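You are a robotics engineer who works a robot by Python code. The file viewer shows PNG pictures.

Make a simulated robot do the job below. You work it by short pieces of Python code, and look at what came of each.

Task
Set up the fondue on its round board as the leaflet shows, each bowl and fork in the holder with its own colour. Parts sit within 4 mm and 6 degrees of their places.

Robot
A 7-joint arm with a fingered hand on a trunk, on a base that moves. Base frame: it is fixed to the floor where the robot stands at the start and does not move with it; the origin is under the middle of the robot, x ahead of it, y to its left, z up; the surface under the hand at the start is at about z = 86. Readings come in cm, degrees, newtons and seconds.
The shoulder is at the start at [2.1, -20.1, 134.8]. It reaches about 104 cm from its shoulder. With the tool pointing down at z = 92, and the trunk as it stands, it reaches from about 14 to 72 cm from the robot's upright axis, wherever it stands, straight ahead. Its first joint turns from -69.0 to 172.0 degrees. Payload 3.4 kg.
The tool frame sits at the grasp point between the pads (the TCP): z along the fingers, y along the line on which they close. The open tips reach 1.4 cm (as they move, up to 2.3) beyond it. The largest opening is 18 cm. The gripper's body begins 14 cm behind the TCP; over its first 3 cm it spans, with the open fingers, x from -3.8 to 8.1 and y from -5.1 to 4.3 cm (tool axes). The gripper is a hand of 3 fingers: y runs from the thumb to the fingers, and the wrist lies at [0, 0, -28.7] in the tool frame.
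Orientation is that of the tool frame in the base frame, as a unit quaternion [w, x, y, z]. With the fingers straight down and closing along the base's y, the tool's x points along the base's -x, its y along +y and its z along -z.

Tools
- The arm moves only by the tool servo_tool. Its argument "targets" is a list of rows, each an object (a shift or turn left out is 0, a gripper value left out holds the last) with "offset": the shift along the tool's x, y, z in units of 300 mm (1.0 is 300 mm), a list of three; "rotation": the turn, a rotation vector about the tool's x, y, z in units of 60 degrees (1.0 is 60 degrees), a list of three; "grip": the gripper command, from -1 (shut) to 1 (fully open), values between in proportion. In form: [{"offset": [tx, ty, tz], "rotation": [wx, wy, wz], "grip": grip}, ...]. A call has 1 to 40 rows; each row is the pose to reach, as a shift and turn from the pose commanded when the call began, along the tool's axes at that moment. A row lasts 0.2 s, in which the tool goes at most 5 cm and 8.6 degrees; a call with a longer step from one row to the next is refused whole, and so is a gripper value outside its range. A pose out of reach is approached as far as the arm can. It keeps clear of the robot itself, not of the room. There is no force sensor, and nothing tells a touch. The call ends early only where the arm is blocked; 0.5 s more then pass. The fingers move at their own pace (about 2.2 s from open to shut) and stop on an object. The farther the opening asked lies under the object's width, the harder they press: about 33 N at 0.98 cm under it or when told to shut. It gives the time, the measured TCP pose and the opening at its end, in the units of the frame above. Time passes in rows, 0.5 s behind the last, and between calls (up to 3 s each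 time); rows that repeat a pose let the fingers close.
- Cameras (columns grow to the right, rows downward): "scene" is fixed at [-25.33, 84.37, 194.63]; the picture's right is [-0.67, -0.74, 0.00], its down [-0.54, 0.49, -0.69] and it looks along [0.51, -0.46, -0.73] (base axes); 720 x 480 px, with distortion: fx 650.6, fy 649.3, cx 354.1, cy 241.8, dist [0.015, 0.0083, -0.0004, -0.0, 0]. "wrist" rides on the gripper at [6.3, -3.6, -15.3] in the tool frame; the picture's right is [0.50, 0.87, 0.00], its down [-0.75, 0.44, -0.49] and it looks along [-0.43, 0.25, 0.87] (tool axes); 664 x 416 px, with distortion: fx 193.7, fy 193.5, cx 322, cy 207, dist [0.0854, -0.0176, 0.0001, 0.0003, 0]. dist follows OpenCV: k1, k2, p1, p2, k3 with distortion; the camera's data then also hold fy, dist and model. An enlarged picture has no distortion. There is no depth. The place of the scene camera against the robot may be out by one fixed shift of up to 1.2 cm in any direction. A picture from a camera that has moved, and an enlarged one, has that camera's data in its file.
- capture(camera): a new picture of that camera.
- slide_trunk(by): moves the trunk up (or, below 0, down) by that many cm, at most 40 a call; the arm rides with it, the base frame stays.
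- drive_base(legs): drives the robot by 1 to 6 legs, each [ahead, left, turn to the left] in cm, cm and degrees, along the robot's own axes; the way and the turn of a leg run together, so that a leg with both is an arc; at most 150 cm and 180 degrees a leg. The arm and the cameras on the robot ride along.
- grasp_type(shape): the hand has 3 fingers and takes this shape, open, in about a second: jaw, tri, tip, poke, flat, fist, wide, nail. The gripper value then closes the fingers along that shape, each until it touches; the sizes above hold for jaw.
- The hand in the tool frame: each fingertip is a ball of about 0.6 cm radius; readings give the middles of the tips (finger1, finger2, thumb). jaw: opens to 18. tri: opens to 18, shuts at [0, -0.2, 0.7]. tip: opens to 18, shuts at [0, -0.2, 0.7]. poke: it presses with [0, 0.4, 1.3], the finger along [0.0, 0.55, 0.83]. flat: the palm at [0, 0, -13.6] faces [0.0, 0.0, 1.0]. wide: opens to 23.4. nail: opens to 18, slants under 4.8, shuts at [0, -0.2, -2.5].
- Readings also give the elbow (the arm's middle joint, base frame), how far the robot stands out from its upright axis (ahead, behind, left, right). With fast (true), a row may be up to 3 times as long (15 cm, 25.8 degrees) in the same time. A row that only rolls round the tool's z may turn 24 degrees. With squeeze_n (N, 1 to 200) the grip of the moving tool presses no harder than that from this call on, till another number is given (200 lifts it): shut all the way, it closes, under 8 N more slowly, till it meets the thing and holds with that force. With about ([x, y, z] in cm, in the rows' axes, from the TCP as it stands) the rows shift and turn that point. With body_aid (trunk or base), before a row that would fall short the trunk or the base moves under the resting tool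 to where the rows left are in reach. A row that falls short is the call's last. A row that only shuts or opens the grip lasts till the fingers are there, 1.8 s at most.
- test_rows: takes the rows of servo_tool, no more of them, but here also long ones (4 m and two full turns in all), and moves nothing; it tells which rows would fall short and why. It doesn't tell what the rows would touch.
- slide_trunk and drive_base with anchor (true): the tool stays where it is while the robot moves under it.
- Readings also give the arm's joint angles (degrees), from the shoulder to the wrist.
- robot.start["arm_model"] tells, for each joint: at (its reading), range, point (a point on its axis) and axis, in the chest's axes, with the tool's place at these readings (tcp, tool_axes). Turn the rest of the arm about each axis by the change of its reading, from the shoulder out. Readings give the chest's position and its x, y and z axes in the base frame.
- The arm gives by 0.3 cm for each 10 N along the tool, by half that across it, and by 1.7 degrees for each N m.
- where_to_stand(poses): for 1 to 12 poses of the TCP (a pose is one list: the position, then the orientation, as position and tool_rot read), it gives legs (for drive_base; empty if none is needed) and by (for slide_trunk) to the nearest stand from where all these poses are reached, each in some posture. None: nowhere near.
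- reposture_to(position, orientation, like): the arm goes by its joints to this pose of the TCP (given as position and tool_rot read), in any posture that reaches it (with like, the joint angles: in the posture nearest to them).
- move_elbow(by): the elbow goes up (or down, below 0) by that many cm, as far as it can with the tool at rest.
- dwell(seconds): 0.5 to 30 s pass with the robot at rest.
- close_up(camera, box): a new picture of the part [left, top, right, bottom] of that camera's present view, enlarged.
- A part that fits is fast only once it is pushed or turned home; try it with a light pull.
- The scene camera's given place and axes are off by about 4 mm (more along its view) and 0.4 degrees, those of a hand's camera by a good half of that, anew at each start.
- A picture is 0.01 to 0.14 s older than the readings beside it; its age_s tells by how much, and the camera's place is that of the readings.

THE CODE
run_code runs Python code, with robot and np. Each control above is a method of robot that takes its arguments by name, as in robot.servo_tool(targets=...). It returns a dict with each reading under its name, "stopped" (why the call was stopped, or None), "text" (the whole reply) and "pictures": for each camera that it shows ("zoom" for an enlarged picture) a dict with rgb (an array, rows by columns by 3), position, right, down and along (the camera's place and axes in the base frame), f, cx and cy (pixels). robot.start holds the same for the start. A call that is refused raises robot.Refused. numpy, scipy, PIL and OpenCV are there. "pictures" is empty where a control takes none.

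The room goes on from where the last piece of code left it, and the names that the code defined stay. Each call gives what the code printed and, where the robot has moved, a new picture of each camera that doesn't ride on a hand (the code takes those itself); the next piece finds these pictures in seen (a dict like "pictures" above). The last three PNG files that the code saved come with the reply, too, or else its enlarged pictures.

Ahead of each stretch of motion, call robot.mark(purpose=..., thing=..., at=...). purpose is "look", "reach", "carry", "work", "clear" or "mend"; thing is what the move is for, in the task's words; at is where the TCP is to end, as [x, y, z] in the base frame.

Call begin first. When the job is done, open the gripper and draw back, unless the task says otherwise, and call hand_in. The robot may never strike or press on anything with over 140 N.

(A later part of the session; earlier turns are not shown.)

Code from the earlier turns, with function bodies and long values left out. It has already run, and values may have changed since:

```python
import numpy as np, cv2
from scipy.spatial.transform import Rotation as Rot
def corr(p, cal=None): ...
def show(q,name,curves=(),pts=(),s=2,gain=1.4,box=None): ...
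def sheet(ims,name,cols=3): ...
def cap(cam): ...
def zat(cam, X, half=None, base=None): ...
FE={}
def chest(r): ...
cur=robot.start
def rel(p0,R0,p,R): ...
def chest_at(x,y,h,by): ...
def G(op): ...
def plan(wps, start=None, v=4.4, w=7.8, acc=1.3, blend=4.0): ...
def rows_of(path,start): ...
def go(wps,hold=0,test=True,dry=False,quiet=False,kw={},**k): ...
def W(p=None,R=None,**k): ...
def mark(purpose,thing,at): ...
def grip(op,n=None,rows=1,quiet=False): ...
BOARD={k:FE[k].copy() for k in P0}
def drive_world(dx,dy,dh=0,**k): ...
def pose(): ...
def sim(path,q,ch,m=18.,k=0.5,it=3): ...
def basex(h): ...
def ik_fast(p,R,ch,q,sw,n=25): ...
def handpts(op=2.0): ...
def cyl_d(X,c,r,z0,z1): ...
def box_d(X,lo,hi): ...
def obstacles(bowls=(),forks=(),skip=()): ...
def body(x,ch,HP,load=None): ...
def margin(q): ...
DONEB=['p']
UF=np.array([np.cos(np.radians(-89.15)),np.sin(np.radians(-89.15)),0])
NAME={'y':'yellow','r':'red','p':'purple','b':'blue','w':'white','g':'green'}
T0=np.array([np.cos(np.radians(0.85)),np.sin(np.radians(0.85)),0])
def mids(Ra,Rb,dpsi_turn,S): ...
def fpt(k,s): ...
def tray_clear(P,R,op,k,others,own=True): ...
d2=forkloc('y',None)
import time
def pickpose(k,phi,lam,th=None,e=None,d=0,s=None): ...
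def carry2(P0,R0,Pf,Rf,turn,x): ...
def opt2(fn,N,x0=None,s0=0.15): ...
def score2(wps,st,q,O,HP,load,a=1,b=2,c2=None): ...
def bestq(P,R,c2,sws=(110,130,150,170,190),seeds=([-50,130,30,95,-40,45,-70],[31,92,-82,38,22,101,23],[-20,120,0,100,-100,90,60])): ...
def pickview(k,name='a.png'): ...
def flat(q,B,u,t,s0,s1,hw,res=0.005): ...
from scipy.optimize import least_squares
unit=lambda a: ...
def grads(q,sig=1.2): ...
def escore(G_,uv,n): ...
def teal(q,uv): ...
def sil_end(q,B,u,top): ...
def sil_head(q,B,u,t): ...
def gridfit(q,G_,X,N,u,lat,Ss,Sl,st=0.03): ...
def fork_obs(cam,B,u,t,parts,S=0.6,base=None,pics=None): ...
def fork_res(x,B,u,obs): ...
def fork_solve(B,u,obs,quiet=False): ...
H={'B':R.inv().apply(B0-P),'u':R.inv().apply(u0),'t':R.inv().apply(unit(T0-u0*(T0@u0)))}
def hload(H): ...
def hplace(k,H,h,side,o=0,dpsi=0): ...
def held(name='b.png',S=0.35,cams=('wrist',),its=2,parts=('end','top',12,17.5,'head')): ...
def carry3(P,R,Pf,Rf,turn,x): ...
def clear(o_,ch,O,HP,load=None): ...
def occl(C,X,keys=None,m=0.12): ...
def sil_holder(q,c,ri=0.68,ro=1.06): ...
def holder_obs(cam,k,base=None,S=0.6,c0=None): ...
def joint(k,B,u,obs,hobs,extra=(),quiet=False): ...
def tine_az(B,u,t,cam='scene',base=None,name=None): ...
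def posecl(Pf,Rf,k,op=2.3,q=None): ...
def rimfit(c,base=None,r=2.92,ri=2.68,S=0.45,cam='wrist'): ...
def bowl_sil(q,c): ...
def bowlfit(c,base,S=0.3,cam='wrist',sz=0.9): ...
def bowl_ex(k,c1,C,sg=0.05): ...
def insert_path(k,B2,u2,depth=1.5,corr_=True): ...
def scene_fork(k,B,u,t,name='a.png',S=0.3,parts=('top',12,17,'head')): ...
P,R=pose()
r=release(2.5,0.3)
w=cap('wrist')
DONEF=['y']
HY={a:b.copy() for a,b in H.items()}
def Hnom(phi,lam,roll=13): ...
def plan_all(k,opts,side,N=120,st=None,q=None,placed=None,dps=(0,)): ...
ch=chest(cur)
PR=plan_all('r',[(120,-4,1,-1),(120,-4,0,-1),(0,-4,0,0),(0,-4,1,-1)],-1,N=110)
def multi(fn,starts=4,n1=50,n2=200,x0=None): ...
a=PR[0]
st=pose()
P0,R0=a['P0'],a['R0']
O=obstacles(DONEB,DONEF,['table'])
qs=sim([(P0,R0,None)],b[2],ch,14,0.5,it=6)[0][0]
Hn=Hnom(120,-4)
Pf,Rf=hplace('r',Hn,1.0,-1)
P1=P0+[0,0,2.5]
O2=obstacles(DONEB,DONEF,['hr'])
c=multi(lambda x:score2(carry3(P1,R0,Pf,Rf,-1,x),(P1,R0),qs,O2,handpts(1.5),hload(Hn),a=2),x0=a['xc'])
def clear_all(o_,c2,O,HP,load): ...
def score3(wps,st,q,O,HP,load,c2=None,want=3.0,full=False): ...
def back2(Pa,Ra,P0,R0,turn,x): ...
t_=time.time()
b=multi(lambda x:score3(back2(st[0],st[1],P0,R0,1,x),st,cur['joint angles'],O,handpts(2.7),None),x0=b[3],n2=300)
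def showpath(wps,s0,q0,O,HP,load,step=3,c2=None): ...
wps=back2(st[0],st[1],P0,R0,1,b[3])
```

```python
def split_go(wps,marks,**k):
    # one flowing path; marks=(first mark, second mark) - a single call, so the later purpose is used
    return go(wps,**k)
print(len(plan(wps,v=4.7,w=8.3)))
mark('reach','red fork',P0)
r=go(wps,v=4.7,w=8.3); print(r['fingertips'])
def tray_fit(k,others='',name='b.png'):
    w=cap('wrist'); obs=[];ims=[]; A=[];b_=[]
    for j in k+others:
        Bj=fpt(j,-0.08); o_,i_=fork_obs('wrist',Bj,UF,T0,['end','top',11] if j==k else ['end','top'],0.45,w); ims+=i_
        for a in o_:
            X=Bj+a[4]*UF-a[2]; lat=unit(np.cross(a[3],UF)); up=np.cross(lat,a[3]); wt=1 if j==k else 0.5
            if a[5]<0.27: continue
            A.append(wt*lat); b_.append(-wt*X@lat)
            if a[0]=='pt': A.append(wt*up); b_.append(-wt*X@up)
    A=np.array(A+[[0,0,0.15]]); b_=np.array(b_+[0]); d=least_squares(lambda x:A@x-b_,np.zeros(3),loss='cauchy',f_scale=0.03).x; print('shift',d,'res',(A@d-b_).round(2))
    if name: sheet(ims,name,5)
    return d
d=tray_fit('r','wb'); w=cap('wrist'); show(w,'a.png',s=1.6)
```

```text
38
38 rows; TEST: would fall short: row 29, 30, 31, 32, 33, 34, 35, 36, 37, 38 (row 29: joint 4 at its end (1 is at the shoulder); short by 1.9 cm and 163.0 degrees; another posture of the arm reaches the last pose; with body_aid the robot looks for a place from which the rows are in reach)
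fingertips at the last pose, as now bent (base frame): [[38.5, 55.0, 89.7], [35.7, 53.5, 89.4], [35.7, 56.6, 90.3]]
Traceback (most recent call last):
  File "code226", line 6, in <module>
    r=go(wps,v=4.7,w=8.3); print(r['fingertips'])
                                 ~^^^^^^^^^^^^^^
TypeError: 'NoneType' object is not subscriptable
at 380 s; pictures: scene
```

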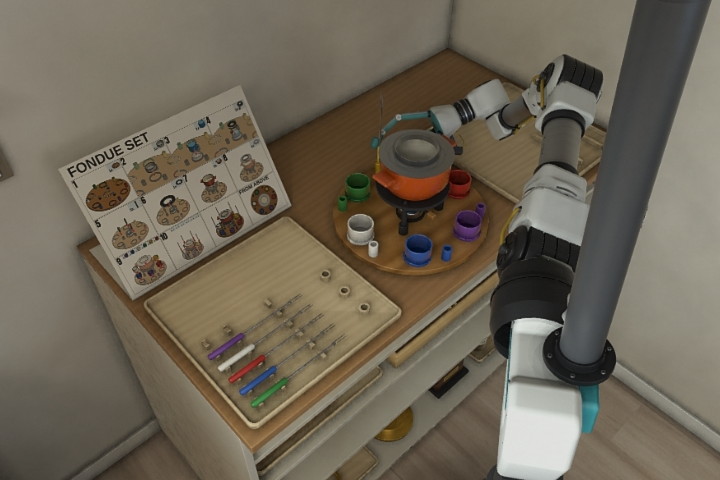

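```python
rw=rows_of(plan(wps,v=4.7,w=8.3),pose())
for a in rw[25:32]: print(np.round(a['rotation'],2),np.linalg.norm(a['rotation'])*60)
```

```text
[-0.39  1.73 -2.02] 161.17699056064282
[-0.45  1.77 -2.14] 169.1337136281121
[-0.5   1.82 -2.27] 177.09491594610202
[ 0.6  -1.71  2.37] 178.9865240224513
[ 0.7  -1.54  2.4 ] 175.960853782937
[ 0.78 -1.37  2.41] 173.00376456037472
[ 0.86 -1.2   2.42] 170.07995951299714
at 380 s; pictures: none, as the robot has not moved
```

```python
def rows_of(path,start):
    rows=[]; prev=np.zeros(3)
    for p,R,g in path:
        a=rel(start[0],start[1],p,R); v=np.array(a['rotation']); n=np.linalg.norm(v)
        if n>1:
            v2=v*(1-6/n)
            if np.linalg.norm(v2-prev)<np.linalg.norm(v-prev): v=v2
        a['rotation']=[float(x) for x in v]; prev=v
        if g is not None: a['grip']=G(g)
        rows.append(a)
    return rows
def tray_fit(k,others='',name='b.png'):
    w=cap('wrist'); obs=[];ims=[]; A=[];b_=[]
    for j in k+others:
        Bj=fpt(j,-0.08); o_,i_=fork_obs('wrist',Bj,UF,T0,['end','top',11] if j==k else ['end','top'],0.45,w); ims+=i_
        for a in o_:
            X=Bj+a[4]*UF-a[2]; lat=unit(np.cross(a[3],UF)); up=np.cross(lat,a[3]); wt=1 if j==k else 0.5
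            if a[5]<0.27: continue
            A.append(wt*lat); b_.append(-wt*X@lat)
            if a[0]=='pt': A.append(wt*up); b_.append(-wt*X@up)
    A=np.array(A+[[0,0,0.15]]); b_=np.array(b_+[0]); d=least_squares(lambda x:A@x-b_,np.zeros(3),loss='cauchy',f_scale=0.03).x; print('shift',d,'res',(A@d-b_).round(2))
    if name: sheet(ims,name,5)
    return d
r=go(wps,v=4.7,w=8.3)
if r: print(r['fingertips']); d=tray_fit('r','wb'); w=cap('wrist'); show(w,'a.png',s=1.6)
```

```text
t 389.0 stop None P [36.71 54.78 90.55] (read [36.71, 54.89, 90.46] ) z [-0.065, 0.304, -0.95] yaw -150.6 open 2.79 
  q [-44.6, 140.3, 37.5, 109.7, -59.3, 42.5, -40.1] elbow [38.78, 14.52, 134.31] base [-10.77, 32.19, 35.4] trunk -27.3
[[1.71, 0.99, 0.68], [-1.79, 0.95, 0.68], [-0.01, -2.0, 0.66]]
shift [ 0.05 -0.13  0.05] res [-0.02  0.    0.02  0.    0.   -0.01  0.    0.01 -0.01 -0.01 -0.    0.01]
at 389 s; pictures: scene, b.png, a.png
```

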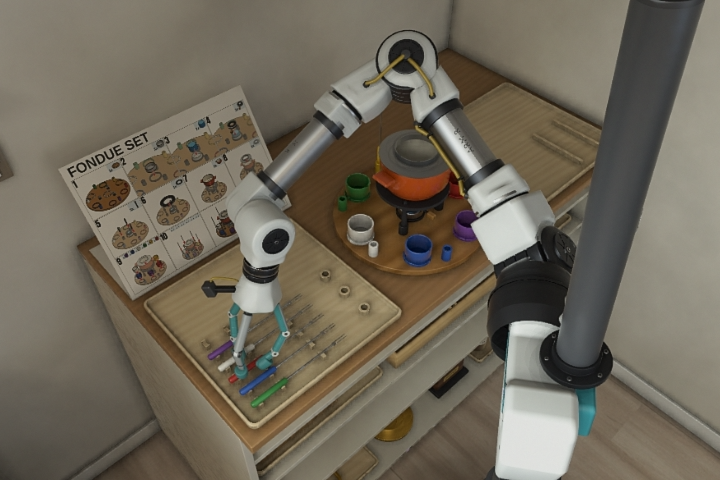

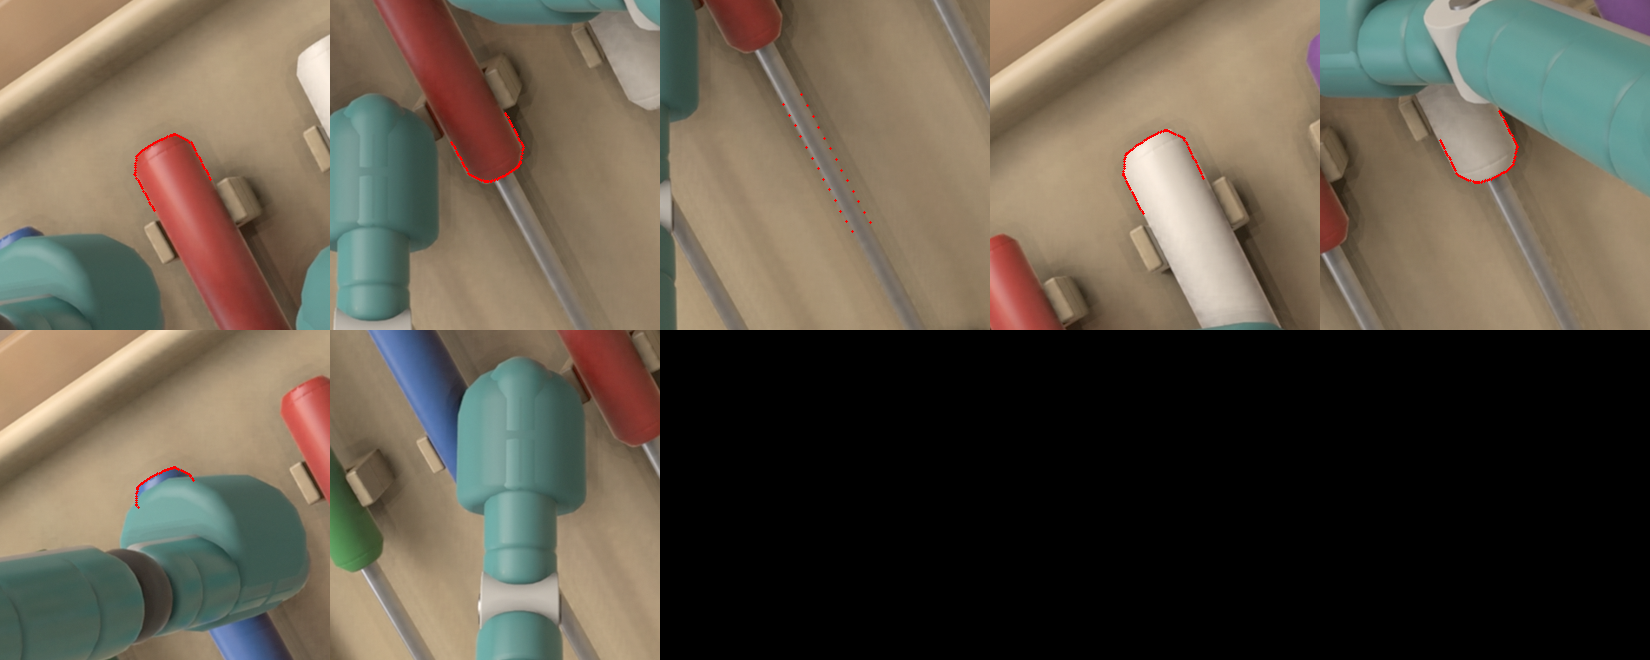

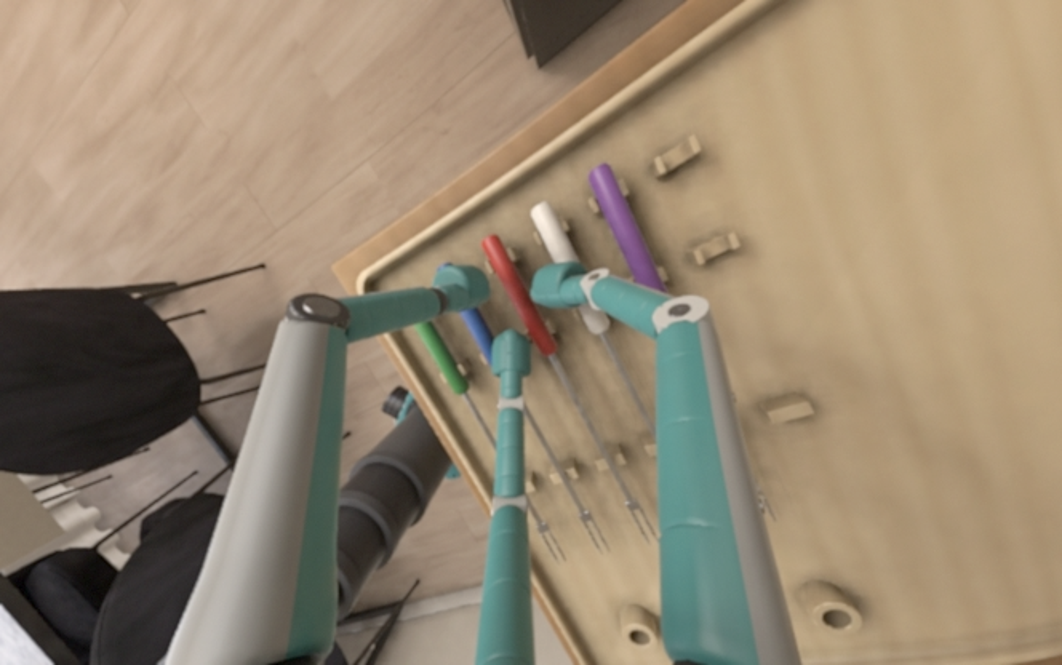

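```python
def descend(k,phi,lam,d,others,g=2.35,e=0.42):
    P0,R0=pickpose(k,phi,lam,d=d,e=e); z0=R0.apply([0,0,1]); print([tray_clear(P0-d-t*z0,R0,g,k,others) for t in (0.6,0)])
    r=go([W(P0-1.4*z0,R0,v=1.0,b=0.5,g=g),W(P0,R0,v=0.7)]); print(P0,r['fingertips']); return P0,R0
P0,R0=descend('r',120,-4,d,'wbpg'); d2=tray_fit('r','wb',None); P,R=pose(); print('miss',P-d2-(P0-d)); pickview('rwb')
```

```text
[{'floor': 0.95, 'blocks': 0.21, 'other': 0.64, 'own': 0.12}, {'floor': 0.38, 'blocks': 0.11, 'other': 0.29, 'own': 0.17}]
t 390.0 stop None P [36.71 55.23 88.64] (read [36.76, 55.24, 88.72] ) z [-0.073, 0.309, -0.948] yaw -150.68 open 2.29 
  q [-46.8, 140.9, 37.0, 109.2, -59.9, 40.3, -40.2] elbow [39.12, 15.17, 133.52] base [-10.77, 32.19, 35.4] trunk -27.3
[36.65 55.35 88.68] [[1.52, 0.95, 0.73], [-1.62, 0.89, 0.69], [-0.05, -1.91, 0.85]]
shift [ 0.09 -0.01 -0.02] res [-0.01 -0.    0.    0.01  0.01 -0.01  0.01  0.01 -0.01 -0.   -0.    0.    0.   -0.  ]
miss [ 0.02 -0.24  0.03]
Traceback (most recent call last):
  File "code229", line 4, in <module>
    P0,R0=descend('r',120,-4,d,'wbpg'); d2=tray_fit('r','wb',None); P,R=pose(); print('miss',P-d2-(P0-d)); pickview('rwb')
                                                                                                           ~~~~~~~~^^^^^^^
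  File "code205", line 5, in pickview
    X=fpt(k,LG); ims=[]
  File "code192", line 2, in fpt
    def fpt(k,s): return np.array([FX[k],GY,FZ])+UF*(s-(YE[k]-GY))
                                   ~~^^^
KeyError: 'rwb'
at 390 s; pictures: scene, 1876_zoom.png, 1877_zoom.png, 1878_zoom.png
```

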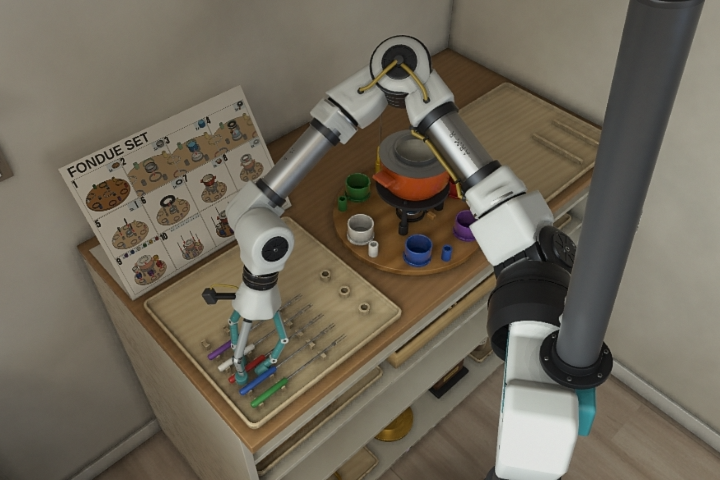

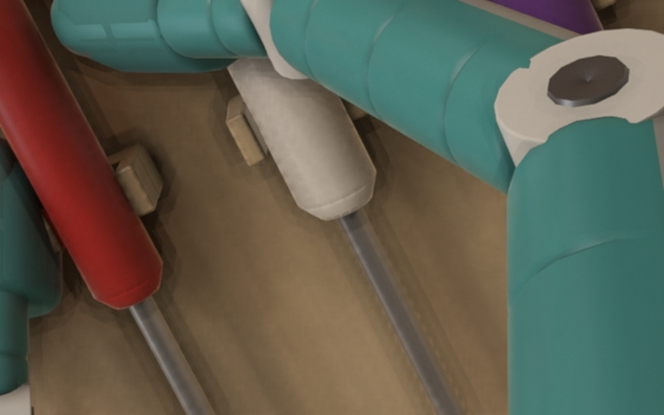

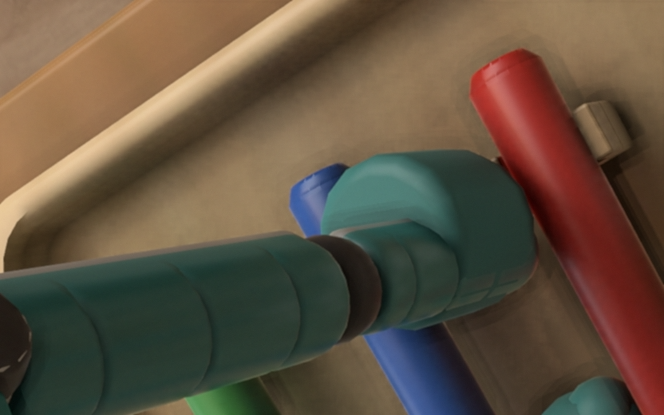

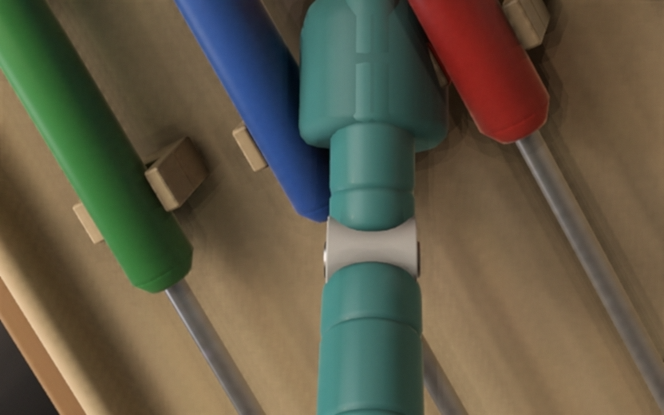

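```python
def take(k,d2):
    r=grip(0.9,12,rows=1); P,R=pose()
    if not 1.25<r['opening']<1.95: pickview(k); print('odd opening'); return False
    H.update(B=R.inv().apply(fpt(k,0)+d2-P),u=R.inv().apply(UF),t=R.inv().apply(Rot.from_rotvec(np.radians(13)*UF).apply(T0)))
    mark('carry',NAME[k]+' fork',np.r_[BOARD['h'+k][:2],93])
    r=go([W(P+[0,-0.15,2.5],v=1.1)]); print(r['fingertips'])
    held(None,S=0.6,its=2,parts=('end','top',12)); B,u=held('b.png',S=0.3,cams=('wrist','scene'),its=2); P,R=pose(); t=tine_az_flat(B,u,R.apply(H['t'])); H['t']=R.inv().apply(t); return True
def tine_az_flat(B,u,t):
    out={}
    for cam in ('scene','wrist'):
        q=corr(zat(cam,B+21*u)); G_=grads(q,1.0); lat=unit(np.cross(B+21*u-q['position'],u))
        for ro in np.arange(-30,31,2.5):
            t2=Rot.from_rotvec(np.radians(ro)*u).apply(unit(t-u*(t@u))); X,N=sil_head(q,B,u,t2); g=gridfit(q,G_,X,N,u,lat,0.21,0.18)
            out.setdefault(ro,[]).append(g[1] if g and g[3]>0.85 else np.nan)
    ros=np.array(list(out)); M=np.array(list(out.values())); M=M[:,~np.isnan(M).any(0)]
    if not M.shape[1]: print('  roll not seen'); return t
    sc=M.sum(1); w_=np.exp((sc-sc.max())/0.006); ro=(w_*ros).sum()/w_.sum(); print('  roll change',round(ro,1),ros[M.argmax(0)],M.max(0).round(2)); return Rot.from_rotvec(np.radians(ro)*u).apply(unit(t-u*(t@u)))
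print(NAME)
take('r',d2); print(H)
```

```text
{'y': 'yellow', 'r': 'red', 'p': 'purple', 'b': 'blue', 'w': 'white', 'g': 'green'}
t 391.6 stop None P [36.5  55.3  88.68] (read [36.66, 55.41, 88.55] ) z [-0.075, 0.31, -0.948] yaw -150.59 open 1.52 
  q [-46.9, 140.9, 37.0, 109.3, -59.9, 40.2, -40.3] elbow [39.12, 15.17, 133.52] base [-10.77, 32.19, 35.4] trunk -27.3
  tips [[1.08, 0.83, 0.75], [-0.74, 0.08, 0.49], [0.07, -0.96, 0.49]]
t 392.7 stop None P [36.57 55.03 91.09] (read [36.72, 55.15, 91.33] ) z [-0.073, 0.311, -0.948] yaw -150.73 open 1.51 
  q [-44.3, 140.1, 37.8, 109.6, -58.2, 42.9, -40.8] elbow [38.97, 14.47, 134.52] base [-10.77, 32.19, 35.4] trunk -27.3
[[1.3, 0.81, 0.75], [-0.58, 0.02, 0.42], [0.05, -0.88, 0.4]]
  res [-0.  -0.   0.1  0.  -0. ] [('w', 'end', 0.45), ('w', 'top', 0.51), ('w', 12, 0.32)]
  in hand: B moved [-0.07  0.02 -0.15] turned 0.91 | B [37.05 58.93 90.46] u [0.026, -1.0, 0.007] roll [] tips s [3.72, 4.04, 3.01]
  res [-0.1  0.2  0.3 -1.4  0.   0.2 -5.5  0.5 -0.6  1.1  1.   0.9 -1.3  0.3  0.9 -0.8] [('w', 'end', 0.47), ('w', 'top', 0.5), ('w', 12, 0.32), ('w', 17.5, 0.36), ('w', 'head', 0.26), ('s', 'end', 0.45), ('s', 'top', 0.49), ('s', 12, 0.25), ('s', 17.5, 0.23), ('s', 'head', 0.22)]
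  in hand: B moved [-0.07  0.03  0.27] turned 2.0 | B [36.98 58.96 90.19] u [0.034, -0.999, 0.041] roll [26, -38] tips s [3.76, 4.08, 3.06]
  roll change -16.2 [-30.] [0.23]
{'B': array([ 2.19, -2.73,  2.04]), 'u': array([-0.45,  0.82, -0.35]), 't': array([ 0.88,  0.48, -0.01])}
at 393 s; pictures: scene, b.png
```

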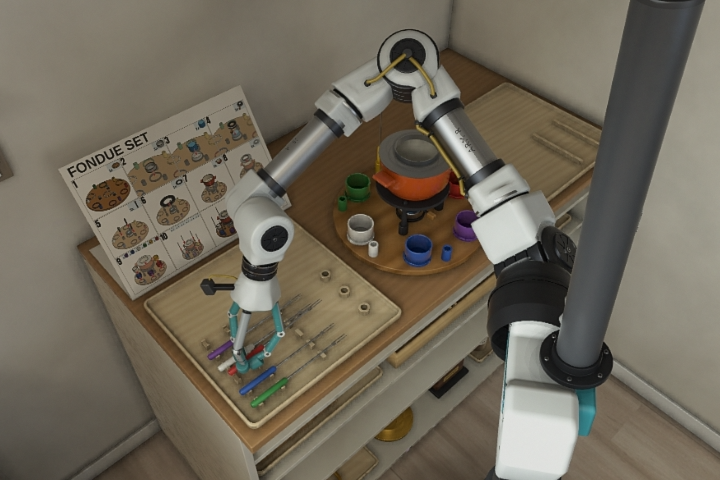

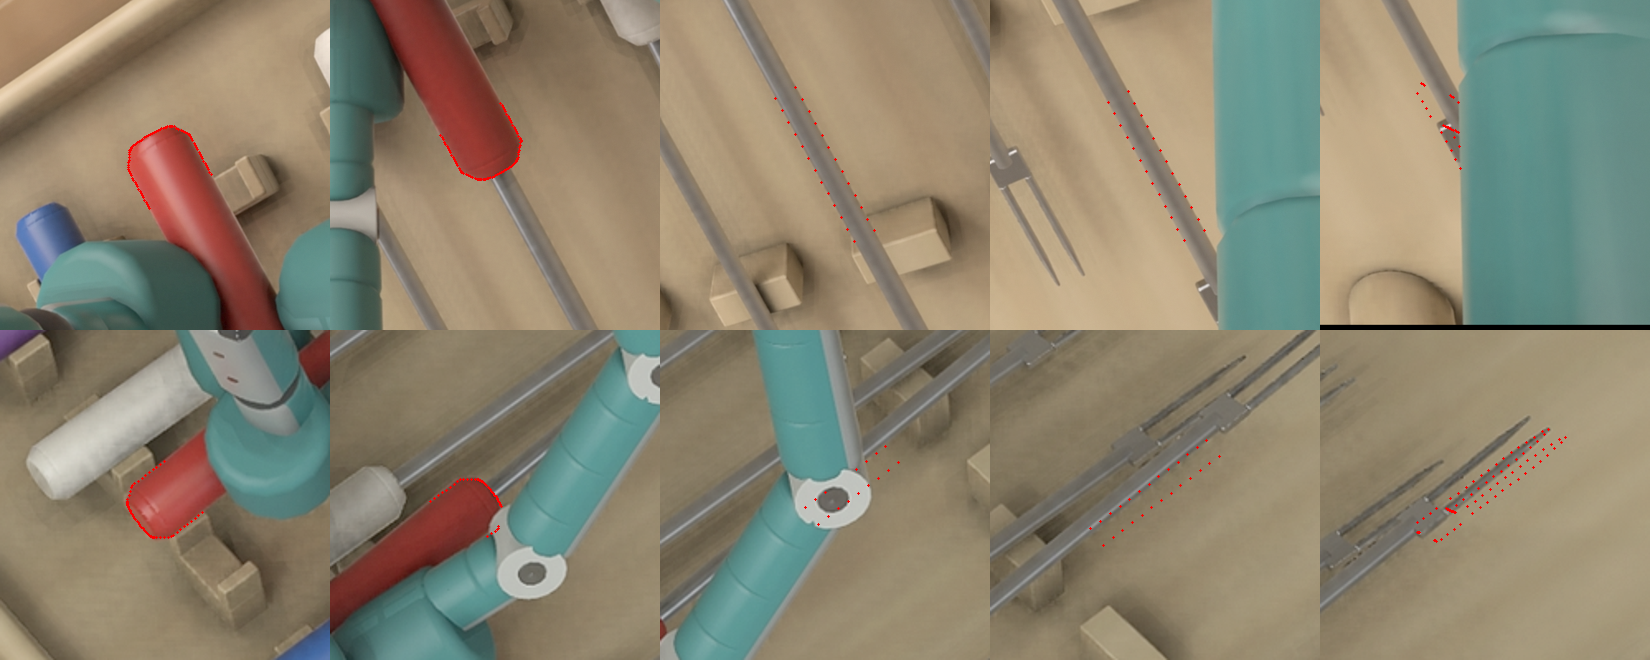

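```python
def held2(name='b.png',S=0.7,sp=('end','top','head'),wp=('end','top',12,16.5),o=0):
    P,R=pose(); B=P+R.apply(H['B']); u=R.apply(H['u']); t=R.apply(H['t']); pics={}; w=cap('wrist'); s_=cap('scene')
    for it,S_ in enumerate((S,0.5*S,0.15)):
        ow,iw=fork_obs('wrist',B,u,t,list(wp),S_,w,pics); os_,is_=fork_obs('scene',B-o,u,t,list(sp),S_,s_,pics)
        os_=[(a[0],a[1],a[2]+o)+tuple(a[3:]) for a in os_]
        B,u=fork_solve(B,u,ow+os_,quiet=it<2); t=unit(t-u*(t@u))
    if name: sheet(iw+is_,name,7)
    H.update(B=R.inv().apply(B-P),u=R.inv().apply(u),t=R.inv().apply(t)); print('  B',B,'u',u.round(3).tolist(),'tips s',[round(float((np.array(x)-H['B'])@H['u']),2) for x in cur['fingertips']]); return B,u,t
P,R=pose(); H['t']=R.inv().apply(Rot.from_rotvec(np.radians(13)*UF).apply(T0))
B,u,t=held2(); t=tine_az_flat(B,u,t); print(H,t)
```

```text
res [-0.   0.  -0.  -0.5 -0.  -0.  -0.   1.  -0.2  1.   0.   0.7] [('w', 'end', 0.48), ('w', 'top', 0.49), ('w', 12, 0.33), ('w', 16.5, 0.34), ('s', 'end', 0.45), ('s', 'top', 0.46), ('s', 'head', 0.4)]
  B [36.96 58.96 90.11] u [0.044, -0.996, 0.075] tips s [3.77, 4.08, 3.08]
  roll change -27.1 [-27.5] [0.43]
{'B': array([ 2.16, -2.72,  2.12]), 'u': array([-0.44,  0.81, -0.38]), 't': array([ 0.89,  0.36, -0.26])} [ 0.97  0.02 -0.25]
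at 393 s; pictures: none, as the robot has not moved
```

```python
H['t']=R.inv().apply(t); HR={a:b.copy() for a,b in H.items()}
def Hnom(phi,lam,roll=-14):
    P0,R0=pickpose('y',phi,lam); u=R0.inv().apply(UF); f=lambda v:R0.inv().apply(v)
    dz=Rot.from_euler('z',120-phi,degrees=True); Bq=dz.apply(0.5*(HY['B']+HR['B'])); uq=unit(dz.apply(HY['u']+HR['u'])); t=Rot.from_rotvec(np.radians(roll)*u).apply(f(T0))
    return {'B':Bq,'u':uq,'t':unit(t-uq*(t@uq))}
Pr,Rr=hplace('r',H,-1.5,-1,dpsi=-2); print(Rr.apply([0,0,1]))
Pp0,Rp0=pickpose('p',120,-14); Pp,Rp=hplace('p',Hnom(120,-14),-1.5,-1); print(Rp.apply([0,0,1]))
def mbest(P,R,c2,seeds,sws):
    best=(-99,None,None)
    for sw in sws:
        for seed in seeds:
            q,e=ik_fast(P,R,c2,seed,sw,n=25)
            if e<0.05 and q[5]>0 and margin(q)>best[0]: best=(round(margin(q)),sw,q.round(0))
    return best
SP=([25,100,-83,54,30,91,16],[-50,62,60,38,-36,107,43]); SK=([-50,139,35,87,-36,54,-70],)
t_=time.time()
for y in (22,16,10,4):
    for h in (35,20,50):
        for by in (-18,):
            x=min(basex(h)-0.5,-7); c2=chest_at(x,y,h,by)
            a=[mbest(Pr,Rr,c2,SP,(100,120,140,160)),mbest(Pp0,Rp0,c2,SK,(100,115,130,145)),mbest(Pp,Rp,c2,SP,(100,120,140,160))]
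            print(round(x,1),y,h,by,[b[:2] for b in a],a[0][2])
print(time.time()-t_, basex(35.4))
```

```text
[-0.15  0.91 -0.38]
[-0.02  0.93 -0.36]
-7 22 35 -18 [(12, 140), (-1, 115), (22, 160)] [  43.  105. -102.   61.    9.  103.    6.]
-7 22 20 -18 [(15, 140), (-18, 100), (31, 120)] [-35. 106. -22.  61.  12. 100.   9.]
-8.1 22 50 -18 [(5, 140), (11, 115), (9, 160)] [  75.  116. -138.   51.    8.  110.    4.]
-7 16 35 -18 [(23, 140), (-9, 115), (20, 160)] [ 36. 109. -93.  75.   9.  92.   7.]
-7 16 20 -18 [(25, 140), (-28, 100), (31, 120)] [-27. 109. -27.  74.  13.  90.   9.]
-8.1 16 50 -18 [(16, 140), (5, 115), (11, 160)] [  66.  120. -126.   67.    7.   99.    6.]
-7 10 35 -18 [(32, 120), (-15, 100), (19, 160)] [  67.  110. -105.   82.   -5.   83.   22.]
-7 10 20 -18 [(35, 120), (-99, None), (28, 120)] [-15. 100. -21.  81.  -1.  80.  23.]
-8.1 10 50 -18 [(25, 140), (0, 115), (10, 160)] [  60.  122. -119.   80.    8.   89.    7.]
-7 4 35 -18 [(38, 120), (-26, 100), (17, 140)] [ 61. 109. -99.  91.  -3.  74.  23.]
-7 4 20 -18 [(43, 120), (-99, None), (22, 100)] [-22. 102. -14.  89.   1.  72.  24.]
-8.1 4 50 -18 [(26, 160), (-5, 115), (11, 160)] [  29.  121. -105.   93.   25.   84.   -6.]
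1.644301414489746 -6.4941219869378415
at 393 s; pictures: none, as the robot has not moved
```

```python
res=[]
for y in (24,20,16,12):
    for h in (35.4,42,48,55):
        for by in (-18,-12,-6):
          for dx in (0.5,5):
            x=basex(h)-dx; c2=chest_at(x,y,h,by)
            a=[mbest(Pr,Rr,c2,SP,(100,120,140,160)),mbest(Pp0,Rp0,c2,SK,(85,100,115,130)),mbest(Pp,Rp,c2,SP,(100,120,140,160))]
            res.append((min(b[0] for b in a),round(x,1),y,h,by,[b[:2] for b in a]))
res.sort(key=lambda a:-a[0])
for a in res[:14]: print(a)
print([a for a in res if a[4]==-18][:6])
```

```text
(9, -12.4, 16, 55, -18, [(9, 140), (10, 130), (10, 160)])
(7, -8.0, 20, 48, -18, [(10, 140), (7, 115), (13, 160)])
(6, -7.9, 16, 55, -18, [(14, 140), (10, 130), (6, 160)])
(6, -7.9, 12, 55, -18, [(19, 140), (6, 130), (6, 160)])
(6, -12.4, 12, 55, -18, [(17, 140), (6, 130), (10, 160)])
(5, -7.7, 24, 42, -18, [(5, 140), (6, 115), (18, 160)])
(5, -8.0, 20, 48, -12, [(7, 100), (5, 130), (9, 140)])
(5, -12.4, 16, 55, -12, [(8, 100), (5, 130), (8, 140)])
(4, -12.5, 20, 48, -18, [(4, 140), (6, 130), (17, 160)])
(4, -7.9, 20, 55, -18, [(6, 140), (14, 115), (4, 160)])
(4, -7.9, 12, 55, -12, [(14, 100), (4, 130), (4, 160)])
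(3, -7.7, 20, 42, -18, [(13, 140), (3, 115), (17, 160)])
(3, -7.9, 20, 55, -12, [(4, 100), (12, 130), (3, 140)])
(3, -8.0, 16, 48, -18, [(17, 140), (3, 115), (12, 160)])
[(9, -12.4, 16, 55, -18, [(9, 140), (10, 130), (10, 160)]), (7, -8.0, 20, 48, -18, [(10, 140), (7, 115), (13, 160)]), (6, -7.9, 16, 55, -18, [(14, 140), (10, 130), (6, 160)]), (6, -7.9, 12, 55, -18, [(19, 140), (6, 130), (6, 160)]), (6, -12.4, 12, 55, -18, [(17, 140), (6, 130), (10, 160)]), (5, -7.7, 24, 42, -18, [(5, 140), (6, 115), (18, 160)])]
at 393 s; pictures: none, as the robot has not moved
```

```python
def ride(P,R,b0,b1):
    Rz=Rot.from_euler('z',b1[2]-b0[2],degrees=True); return np.r_[b1[:2],0]+Rz.apply(P-np.r_[b0[:2],0]),Rz*R
def carry4(P,R,Pf,Rf,turn,x): return carry2(P,R,Pf,Rf,turn,x)[1:]
P,R=pose(); b0=np.array(cur['robot x, y, heading']); P1=P+[1.5,-5,8]
q1=sim(plan([W(P+[0,-0.5,3.5],R,v=2.5,b=2.5),W(P1)]),cur['joint angles'],chest(cur),14,0.7)[-1][0]
print(chest(cur)[0],chest_at(*b0,-18)[0])
OUT={}
for b1 in ((-10.5,17.5,51),):
    ch=chest_at(*b1,-18); P2,R2=ride(P1,R,b0,np.array(b1)); Pf,Rf=hplace('r',H,1.0,-1,dpsi=-2); O2=obstacles(DONEB,DONEF,['hr'])
    for tc in (-1,0):
        c=multi(lambda x:score3(carry4(P2,R2,Pf,Rf,tc,x),(P2,R2),q1,O2,handpts(1.5),hload(H)),starts=4,n1=40,n2=200); print(b1,tc,P2,c); OUT[b1,tc]=c
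```

```text
[ -7.75  33.64 116.56] [ -6.72  34.26 116.75]
(-10.5, 17.5, 51) -1 [31.74 47.82 99.09] (-8.150106084158358, None, None, array([  0.49,   0.38, -20.09,  14.04,   0.94,   0.94,  14.66,  18.75, -12.43,   6.99, 109.79,   7.02,  -4.53,   4.87]))
(-10.5, 17.5, 51) 0 [31.74 47.82 99.09] (-17.0, None, None, array([  0.34,   0.62, -26.2 ,  -1.93,   0.47,   0.62,   0.82, -29.49, -12.72,   4.57, 113.41,  -5.73,   5.59,  15.04]))
at 393 s; pictures: none, as the robot has not moved
```

```python
def chest_ride(b1):
    cp,cR=chest(cur); b0=np.array(cur['robot x, y, heading']); Rz=Rot.from_euler('z',b1[2]-b0[2],degrees=True); return np.r_[b1[:2],0]+Rz.apply(cp-np.r_[b0[:2],0]),Rz.as_matrix()@cR
c=OUT[(-10.5,17.5,51),-1]; showpath(carry4(P2,R2,Pf,Rf,-1,c[3]),(P2,R2),q1,O2,handpts(1.5),hload(H))
for b1 in ((-8.5,17,48),(-8.5,16,42),(-8,16,35.4),(-10.8,14,35.4)):
    ch=chest_ride(b1); P2,R2=ride(P1,R,b0,np.array(b1))
    c=multi(lambda x:score3(carry4(P2,R2,Pf,Rf,-1,x),(P2,R2),q1,O2,handpts(1.5),hload(H)),starts=3,n1=40,n2=140); print(b1,P2,c); OUT[b1,-1]=c
```

```text
0 [31.7 47.4 99.3] [-0.17  0.29 -0.94] [-34. 127.  38. 114. -56.  56. -44.] [ 43.   5. 134.] [('table', 10.2), ('hw', 13.7)]
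3 [ 30.9  43.2 101.5] [-0.3   0.37 -0.88] [-28. 113.  35. 118. -53.  59. -38.] [ 43.  -3. 130.] [('collar', 9.8), ('pot', 10.1)]
6 [ 29.8  37.5 104.5] [-0.42  0.51 -0.75] [-18.  90.  32. 123. -54.  69. -22.] [ 41. -12. 118.] [('handles', 2.0), ('pot', 3.2)]
9 [ 29.2  31.9 107.1] [-0.46  0.66 -0.59] [-16.  65.  45. 126. -57.  83.  -2.] [ 35. -15. 103.] [('pot', 1.7), ('table', 1.7)]
12 [ 30.4  25.1 108.5] [-0.42  0.8  -0.43] [-22.  48.  61. 126. -53.  91.  11.] [ 27. -17.  95.] [('table', -1.3), ('collar', 0.1)]
15 [ 36.7  14.1 107.1] [-0.36  0.88 -0.31] [-30.  39.  72. 111. -48. 103.  15.] [ 20. -19.  93.] [('pot', -2.4), ('collar', -1.8)]
18 [ 43.7   3.6 105. ] [-0.26  0.94 -0.21] [-38.  40.  76.  90. -43. 108.  16.] [ 18. -22.  96.] [('pot', -4.0), ('collar', -1.6)]
21 [ 50.7  -6.9 102.8] [-0.12  0.98 -0.15] [-48.  46.  75.  64. -37. 112.  16.] [ 20. -24. 102.] [('handles', -0.1), ('pot', 0.5)]
24 [ 56.2 -15.9 100.6] [ 0.04  0.99 -0.13] [-63.  57.  58.  37. -14. 115.  15.] [ 25. -24. 108.] [('table', 5.8), ('bowly', 6.6)]
27 [ 52.7 -14.5  98.8] [-0.09  0.94 -0.33] [-66.  55.  69.  46. -32. 115.  32.] [ 23. -25. 109.] [('bowlr', 3.8), ('handles', 4.6)]
30 [ 51.  -13.3  96.4] [-0.15  0.91 -0.38] [-64.  53.  70.  50. -38. 115.  38.] [ 22. -26. 108.] [('bowlr', 2.8), ('table', 4.2)]
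31 [ 51.  -13.3  95.7] [-0.15  0.91 -0.38] [-63.  53.  69.  49. -39. 115.  37.] [ 22. -25. 108.] [('bowlr', 2.8), ('table', 4.2)]
(-8.5, 17, 48) [35.27 45.07 99.09] (0.038896782628422666, ((0.36, 'handles', 28, 3.4), 14, 7, 15, 34, 595, 81), array([  80.83,  121.65, -118.91,   63.68,   -6.34,  100.88,   19.93]), array([ -0.38,   0.34,  -9.95, -14.35,   0.42,   0.65,   2.73,  -7.99,  -9.04,   7.64, 108.96,   5.06,   6.98,  20.79]))
(-8.5, 16, 42) [37.97 39.34 99.09] (-1.1084409508263913, ((0.08, 'collar', 16, 3.1), 7, 1, 9, 31, 491, 75), array([-54.37,  58.24,  63.18,  61.29, -39.93, 108.09,  44.64]), array([  0.2 ,   0.1 ,  -0.82,  21.27,   0.82,   0.93,  11.69,  15.09,  -0.19,  -1.14, 119.  ,   1.45,  -4.23,   9.78]))
(-8, 16, 35.4) [40.84 33.84 99.09] (0.25917128507798015, ((0.18, 'collar', 20, 3.2), 21, 8, 15, 33, 555, 64), array([ 56.55, 108.55, -98.19,  70.7 ,  -0.21,  93.92,  19.02]), array([  0.01,   0.26, -23.57,   0.06,   0.46,   0.99, -14.05,  16.82,   5.03,  -4.67, 115.33,   1.71,   3.1 ,  15.69]))
(-10.8, 14, 35.4) [38.04 31.84 99.09] (-0.3331691173038018, ((0.14, 'collar', 16, 3.1), 14, 0, 8, 29, 452, 71), array([-50.08,  69.92,  49.53,  61.65, -32.43, 101.26,  43.22]), array([  0.24,   0.07, -17.9 ,  -5.87,   0.81,   0.96,  -6.83,  20.74,  -9.71,   6.91, 116.91,   1.54,  -1.79,  15.33]))
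at 393 s; pictures: none, as the robot has not moved
```

```python
b1=(-8.8,18,48.5); ch=chest_ride(b1); P2,R2=ride(P1,R,b0,np.array(b1))
c=multi(lambda x:score3(carry4(P2,R2,Pf,Rf,-1,x),(P2,R2),q1,O2,handpts(1.5),hload(H)),starts=1,n1=40,n2=200,x0=OUT[(-8.5,17,48),-1][3]); print(b1,P2,c); CR=c
showpath(carry4(P2,R2,Pf,Rf,-1,c[3]),(P2,R2),q1,O2,handpts(1.5),hload(H))
Pi=Pf-[0,0,2.3]; qi=sim(plan([W(Pi)],(Pf,Rf)),c[2],ch,14,0.7)[-1][0]; print(qi)
Op=obstacles(DONEB,['y','r'],['table']); Op['table']=lambda X:box_d(X,[26,-60,0],[92,65,87.0])
Pp0,Rp0=pickpose('p',120,-14)
b=multi(lambda x:score3(back2(Pi,Rf,Pp0,Rp0,1,x),(Pi,Rf),qi,Op,handpts(2.7),None),starts=4,n1=40,n2=160); print(b); BP_=b
if b[2] is not None:
    qs=sim([(Pp0,Rp0,None)],b[2],ch,14,0.5,it=6)[0][0]; Hn=Hnom(120,-14); Ppf,Rpf=hplace('p',Hn,1.0,-1); O3=obstacles(DONEB,['y','r'],['hp'])
    c=multi(lambda x:score3(carry3(Pp0+[0,0,2.5],Rp0,Ppf,Rpf,-1,x),(Pp0+[0,0,2.5],Rp0),qs,O3,handpts(1.5),hload(Hn)),starts=4,n1=40,n2=160); print(qs,c); CP=c
```

```text
(-8.8, 18, 48.5) [34.73 46.45 99.09] (-0.03762233075057542, ((0.2, 'handles', 28, 3.2), 12, 7, 15, 35, 602, 81), array([  76.41,  120.29, -120.8 ,   61.27,   -1.86,  102.64,   16.13]), array([ -0.3 ,   0.37, -11.47,  -9.3 ,   0.3 ,   0.63,  -1.48,  -9.07,  -9.5 ,   8.  , 108.79,   4.17,   6.28,  19.75]))
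0 [34.7 46.1 99.3] [-0.14  0.28 -0.95] [-34. 129.  39. 111. -56.  57. -44.] [ 43.   4. 135.] [('table', 10.2), ('hw', 13.0)]
3 [ 34.2  41.8 101.5] [-0.14  0.17 -0.98] [-27. 130.  35. 112. -52.  65. -30.] [ 42.   2. 137.] [('table', 11.9), ('handles', 13.7)]
6 [ 33.5  36.1 104.4] [-0.18  0.03 -0.98] [-20. 130.  30. 112. -46.  75. -12.] [ 40.  -0. 139.] [('ownarm', 9.2), ('table', 14.2)]
9 [ 33.6  30.4 107. ] [-0.27 -0.09 -0.96] [-13. 129.  22. 111. -41.  85.   3.] [ 38.  -2. 139.] [('ownarm', 7.3), ('self', 13.2)]
12 [ 36.4  21.9 109.8] [-0.33 -0.04 -0.94] [  6. 117.   9. 110. -44.  97.  15.] [ 37. -12. 134.] [('handles', 5.0), ('pot', 5.3)]
15 [ 43.3  11.  112. ] [-0.31  0.13 -0.94] [ 56. 105. -29. 100. -55. 114.  18.] [ 34. -20. 124.] [('collar', 2.7), ('pot', 3.6)]
18 [ 50.4   0.3 114. ] [-0.25  0.29 -0.93] [ 58. 119. -44.  84. -51. 110.   2.] [ 27. -23. 129.] [('collar', 4.4), ('pot', 5.7)]
21 [ 54.   -7.5 112.4] [-0.23  0.46 -0.86] [ 59. 122. -58.  69. -44. 109.  -0.] [ 26. -24. 129.] [('pot', 5.8), ('handles', 6.3)]
24 [ 53.4  -9.8 108. ] [-0.28  0.64 -0.71] [ 63. 122. -76.  63. -30. 108.   6.] [ 26. -25. 127.] [('handles', 3.3), ('pot', 4.5)]
27 [ 52.1 -11.7 102.8] [-0.25  0.8  -0.54] [ 69. 122. -98.  62. -16. 106.  13.] [ 25. -26. 124.] [('handles', 3.2), ('pot', 5.1)]
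30 [ 51.1 -13.1  98.7] [-0.17  0.9  -0.4 ] [  74.  122. -114.   62.   -4.  104.   18.] [ 24. -27. 122.] [('bowlr', 3.0), ('handles', 4.1)]
33 [ 51.  -13.3  95.7] [-0.15  0.91 -0.38] [  77.  120. -121.   61.   -2.  103.   17.] [ 24. -27. 120.] [('bowlr', 2.8), ('table', 4.2)]
[  78.46  118.77 -125.17   60.09   -1.1   101.93   13.83]
(-0.7993558111094163, ((0.09, 'forky', 14, 3.1), 9, 5, 10, 35, 597, 100), array([-53.51, 138.19,  37.22,  85.98, -39.28,  51.21, -55.99]), array([  0.31,   0.12,   8.66, -26.47,   0.34,   0.95,   2.79, -24.7 ,  -0.73,   2.9 , 114.87,   7.25,   1.94,  16.78]))
[-55.89 139.27  37.39  85.74 -39.47  48.89 -55.89] (-1.9668773035854903, ((0.84, 'bowlp', 48, 3.8), 10, 0, 14, 51, 925, 91), array([  47.26,  136.81, -127.74,  102.21,   13.64,   86.59,  -10.15]), array([ -0.33,   0.22,  -4.43,  19.05,   1.08,   0.5 ,  27.33,   8.83,   1.49,  -4.03, 115.66,  -2.46,  -5.64,  13.57]))
at 393 s; pictures: none, as the robot has not moved
```

```python
t_=time.time()
c=opt2(lambda x:score3(carry4(P2,R2,Pf,Rf,-1,x),(P2,R2),q1,O2,handpts(1.5),hload(H),full=True),300,x0=CR[3],s0=0.12); print(c,time.time()-t_); CR=c
showpath(carry4(P2,R2,Pf,Rf,-1,c[3]),(P2,R2),q1,O2,handpts(1.5),hload(H))
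```

```text
(0.08950511587695753, ((0.08, 'handles', 28, 3.1), 13, 7, 8, 35, 552, 80), array([  71.37,  119.48, -120.97,   62.1 ,    1.93,  102.4 ,   13.29]), array([ -0.34,   0.31,  13.39, -25.37,   0.2 ,   0.63,  -1.27, -20.74,  -1.69,  -2.52, 110.38,   5.92,   8.56,  20.86])) 38.45001983642578
0 [34.8 45.8 99.3] [-0.13  0.28 -0.95] [-34. 129.  39. 112. -56.  57. -44.] [ 43.   3. 135.] [('table', 10.2), ('handles', 11.6)]
3 [ 36.2  38.7 102.1] [-0.01  0.13 -0.99] [-22. 129.  33. 115. -58.  68. -28.] [ 40.   0. 138.] [('handles', 10.5), ('pot', 11.0)]
6 [ 38.   29.3 105.7] [ 0.1  -0.11 -0.99] [-10. 131.  25. 117. -58.  83. -13.] [ 37.  -3. 141.] [('ownarm', 8.6), ('handles', 10.0)]
9 [ 40.3  20.  109.1] [ 0.11 -0.36 -0.92] [ -2. 133.  16. 116. -59.  96.  -2.] [ 34.  -4. 143.] [('pot', 5.1), ('handles', 5.1)]
12 [ 44.4  11.8 111.8] [-0.01 -0.34 -0.94] [ 14. 126.   1. 109. -61. 106.   1.] [ 33. -12. 139.] [('collar', 3.9), ('pot', 4.2)]
15 [ 50.    4.3 114. ] [-0.13 -0.16 -0.98] [ 30. 124. -19.  94. -60. 108.  -0.] [ 30. -17. 137.] [('collar', 4.7), ('forky', 4.8)]
18 [ 54.9  -2.8 115.1] [-0.18  0.05 -0.98] [ 36. 126. -34.  77. -54. 107.  -1.] [ 28. -19. 136.] [('forky', 4.0), ('pot', 7.7)]
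21 [ 55.4  -6.5 112.4] [-0.28  0.3  -0.91] [ 41. 123. -49.  67. -43. 108.   4.] [ 29. -21. 133.] [('forky', 5.0), ('pot', 5.1)]
24 [ 54.   -8.9 107.6] [-0.33  0.55 -0.76] [ 51. 121. -71.  63. -29. 107.   9.] [ 28. -23. 129.] [('handles', 3.2), ('pot', 4.0)]
27 [ 52.4 -11.3 102.6] [-0.28  0.77 -0.57] [ 61. 121. -95.  62. -13. 105.  13.] [ 26. -25. 126.] [('handles', 3.1), ('pot', 4.9)]
30 [ 51.2 -13.   98.7] [-0.17  0.9  -0.4 ] [  68.  121. -114.   63.   -0.  103.   15.] [ 25. -26. 123.] [('bowlr', 3.0), ('handles', 4.0)]
33 [ 51.  -13.3  95.7] [-0.15  0.91 -0.38] [  71.  119. -121.   62.    2.  102.   13.] [ 25. -26. 122.] [('bowlr', 2.8), ('table', 4.2)]
at 393 s; pictures: none, as the robot has not moved
```

```python
t_=time.time(); Pq=Pp0+[0,0,2.5]
for dp in (0,-4):
    Ppf,Rpf=hplace('p',Hn,1.0,-1,dpsi=dp)
    c=multi(lambda x:score3(carry3(Pq,Rp0,Ppf,Rpf,-1,x),(Pq,Rp0),qs,O3,handpts(1.5),hload(Hn)),starts=8,n1=45,n2=260); print(dp,c,time.time()-t_); CP=c
showpath(carry3(Pq,Rp0,Ppf,Rpf,-1,c[3]),(Pq,Rp0),qs,O3,handpts(1.5),hload(Hn))
```

```text
0 (-0.6120745552330445, ((0.05, 'forkr', 18, 3.0), 8, 6, 7, 34, 546, 96), array([-56.39,  22.3 ,  79.98,  91.06, -46.91, 107.13,  56.9 ]), array([  0.7 ,   0.13,   8.67,  22.78,   0.85,   0.89, -28.17,  12.7 ,  13.89,   6.31, 117.66,  -4.89,  12.  ,  22.  ])) 66.6067442893982
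-4 (-0.25803847991942963, ((0.02, 'pot', 24, 3.0), 9, 7, 10, 33, 516, 87), array([-54.55,  19.57,  81.97,  92.92, -48.3 , 105.79,  59.86]), array([  0.8 ,   0.1 , -21.97,  -3.43,   0.81,   0.69, -11.6 ,  -3.17,  11.18,   7.96, 107.58,  -0.08,  12.  ,  21.71])) 119.29984092712402
0 [43.6 55.5 92. ] [-0.23  0.31 -0.92] [-53. 139.  38.  86. -39.  52. -55.] [ 45.  13. 130.] [('table', 2.9), ('bowlw', 15.5)]
3 [45.5 49.9 97.9] [-0.28  0.45 -0.85] [-46. 124.  38.  93. -40.  54. -56.] [ 46.   3. 129.] [('forkr', 6.8), ('table', 7.3)]
6 [ 49.1  39.4 104.4] [-0.33  0.7  -0.63] [-35.  96.  39.  98. -40.  62. -59.] [ 42. -12. 119.] [('forkr', 3.2), ('forky', 3.9)]
9 [ 48.7  30.5 108.6] [-0.31  0.81 -0.5 ] [-30.  76.  49. 101. -46.  74. -39.] [ 36. -18. 109.] [('forkr', 3.3), ('forky', 3.4)]
12 [ 45.8  23.5 110.9] [-0.27  0.83 -0.49] [-33.  66.  64. 106. -50.  84. -11.] [ 32. -21. 105.] [('forkr', 4.2), ('forky', 5.6)]
15 [ 42.4  16.5 113.1] [-0.23  0.84 -0.5 ] [-38.  58.  79. 109. -49.  93.  15.] [ 27. -23. 103.] [('forkr', 5.3), ('collar', 5.7)]
18 [ 38.9   9.5 115.2] [-0.2   0.83 -0.51] [-44.  53.  93. 110. -45. 101.  39.] [ 23. -25. 103.] [('collar', 6.6), ('pot', 7.2)]
21 [ 36.3   3.1 115.2] [-0.17  0.83 -0.53] [-53.  46. 102. 108. -41. 107.  55.] [ 17. -27. 104.] [('pot', 3.0), ('collar', 5.3)]
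24 [ 35.6  -2.8 108.4] [-0.1   0.89 -0.44] [-55.  31.  95. 104. -42. 107.  59.] [  8. -27. 101.] [('pot', 2.6), ('handles', 5.4)]
27 [ 35.7  -7.6 100.5] [ 0.    0.93 -0.37] [-56.  22.  87.  97. -45. 106.  62.] [  3. -26. 100.] [('bowlp', 3.7), ('pot', 4.7)]
30 [35.7 -9.2 96.2] [ 0.04  0.93 -0.36] [-55.  20.  83.  93. -48. 106.  61.] [  1. -25.  99.] [('bowlp', 2.8), ('bowlr', 4.2)]
31 [35.7 -9.2 95.6] [ 0.04  0.93 -0.36] [-55.  20.  82.  93. -48. 106.  60.] [  1. -25.  99.] [('bowlp', 2.8), ('bowlr', 4.2)]
at 393 s; pictures: none, as the robot has not moved
```

```python
P,R=pose(); b1=(-9.1,17.8,48.5)
r=go([W(P+[0,-0.5,3.5],R,v=2.8,b=2.5),W(P1)])
bb=cur['robot x, y, heading']
r=drive_world(b1[0]-bb[0],b1[1]-bb[1],b1[2]-bb[2]); print(r['text'][:300]); print(r['fingertips'])
ch=chest(cur); P,R=pose(); Hb={a:b.copy() for a,b in H.items()}
B,u,t=held2(S=0.6); print(np.degrees(np.arccos(Hb['u']@H['u'])),H['B']-Hb['B'])
```

```text
t 394.3 stop None P [38.12 50.1  99.11] (read [38.25, 50.29, 99.14] ) z [-0.074, 0.309, -0.948] yaw -150.56 open 1.46 
  q [-34.9, 130.7, 39.1, 111.0, -55.3, 55.4, -45.4] elbow [36.37, 6.93, 135.16] base [-10.77, 32.19, 35.4] trunk -27.3
t 396.2 stop None P [34.39 46.09 99.16] (read [34.61, 46.1, 99.16] ) z [-0.142, 0.286, -0.948] yaw -137.69 open 1.46 
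  q [-34.8, 130.7, 39.1, 110.9, -55.3, 55.5, -45.4] elbow [42.59, 3.76, 135.53] base [-9.27, 17.55, 48.4] trunk -27.4
time_s: 396.2
position: [34.61, 46.1, 99.16]
tool_rot: [-0.162, 0.917, 0.364, -0.014]
opening: 1.46
shape: jaw
fingertips: [[1.37, 0.66, 0.69], [-0.49, 0.05, 0.35], [0.05, -0.88, 0.4]]
joint angles: [-34.8, 130.7, 39.1, 110.9, -55.3, 55.5, -45.4]
elbow: [42.59, 3.76, 135.53]
trunk travel left (down,
[[1.37, 0.66, 0.69], [-0.49, 0.05, 0.35], [0.05, -0.88, 0.4]]
  res [-0.   0.2 -0.  -0.8  0.   0.  -0.1  1.2 -0.1  1.1 -0.1  0.2] [('w', 'end', 0.45), ('w', 'top', 0.52), ('w', 12, 0.42), ('w', 16.5, 0.41), ('s', 'end', 0.52), ('s', 'top', 0.55), ('s', 'head', 0.41)]
  B [33.67 50.01 98.15] u [0.321, -0.944, 0.074] tips s [3.76, 4.1, 3.09]
3.2532994772898665 [-0.15 -0.13  0.05]
at 396 s; pictures: scene
```

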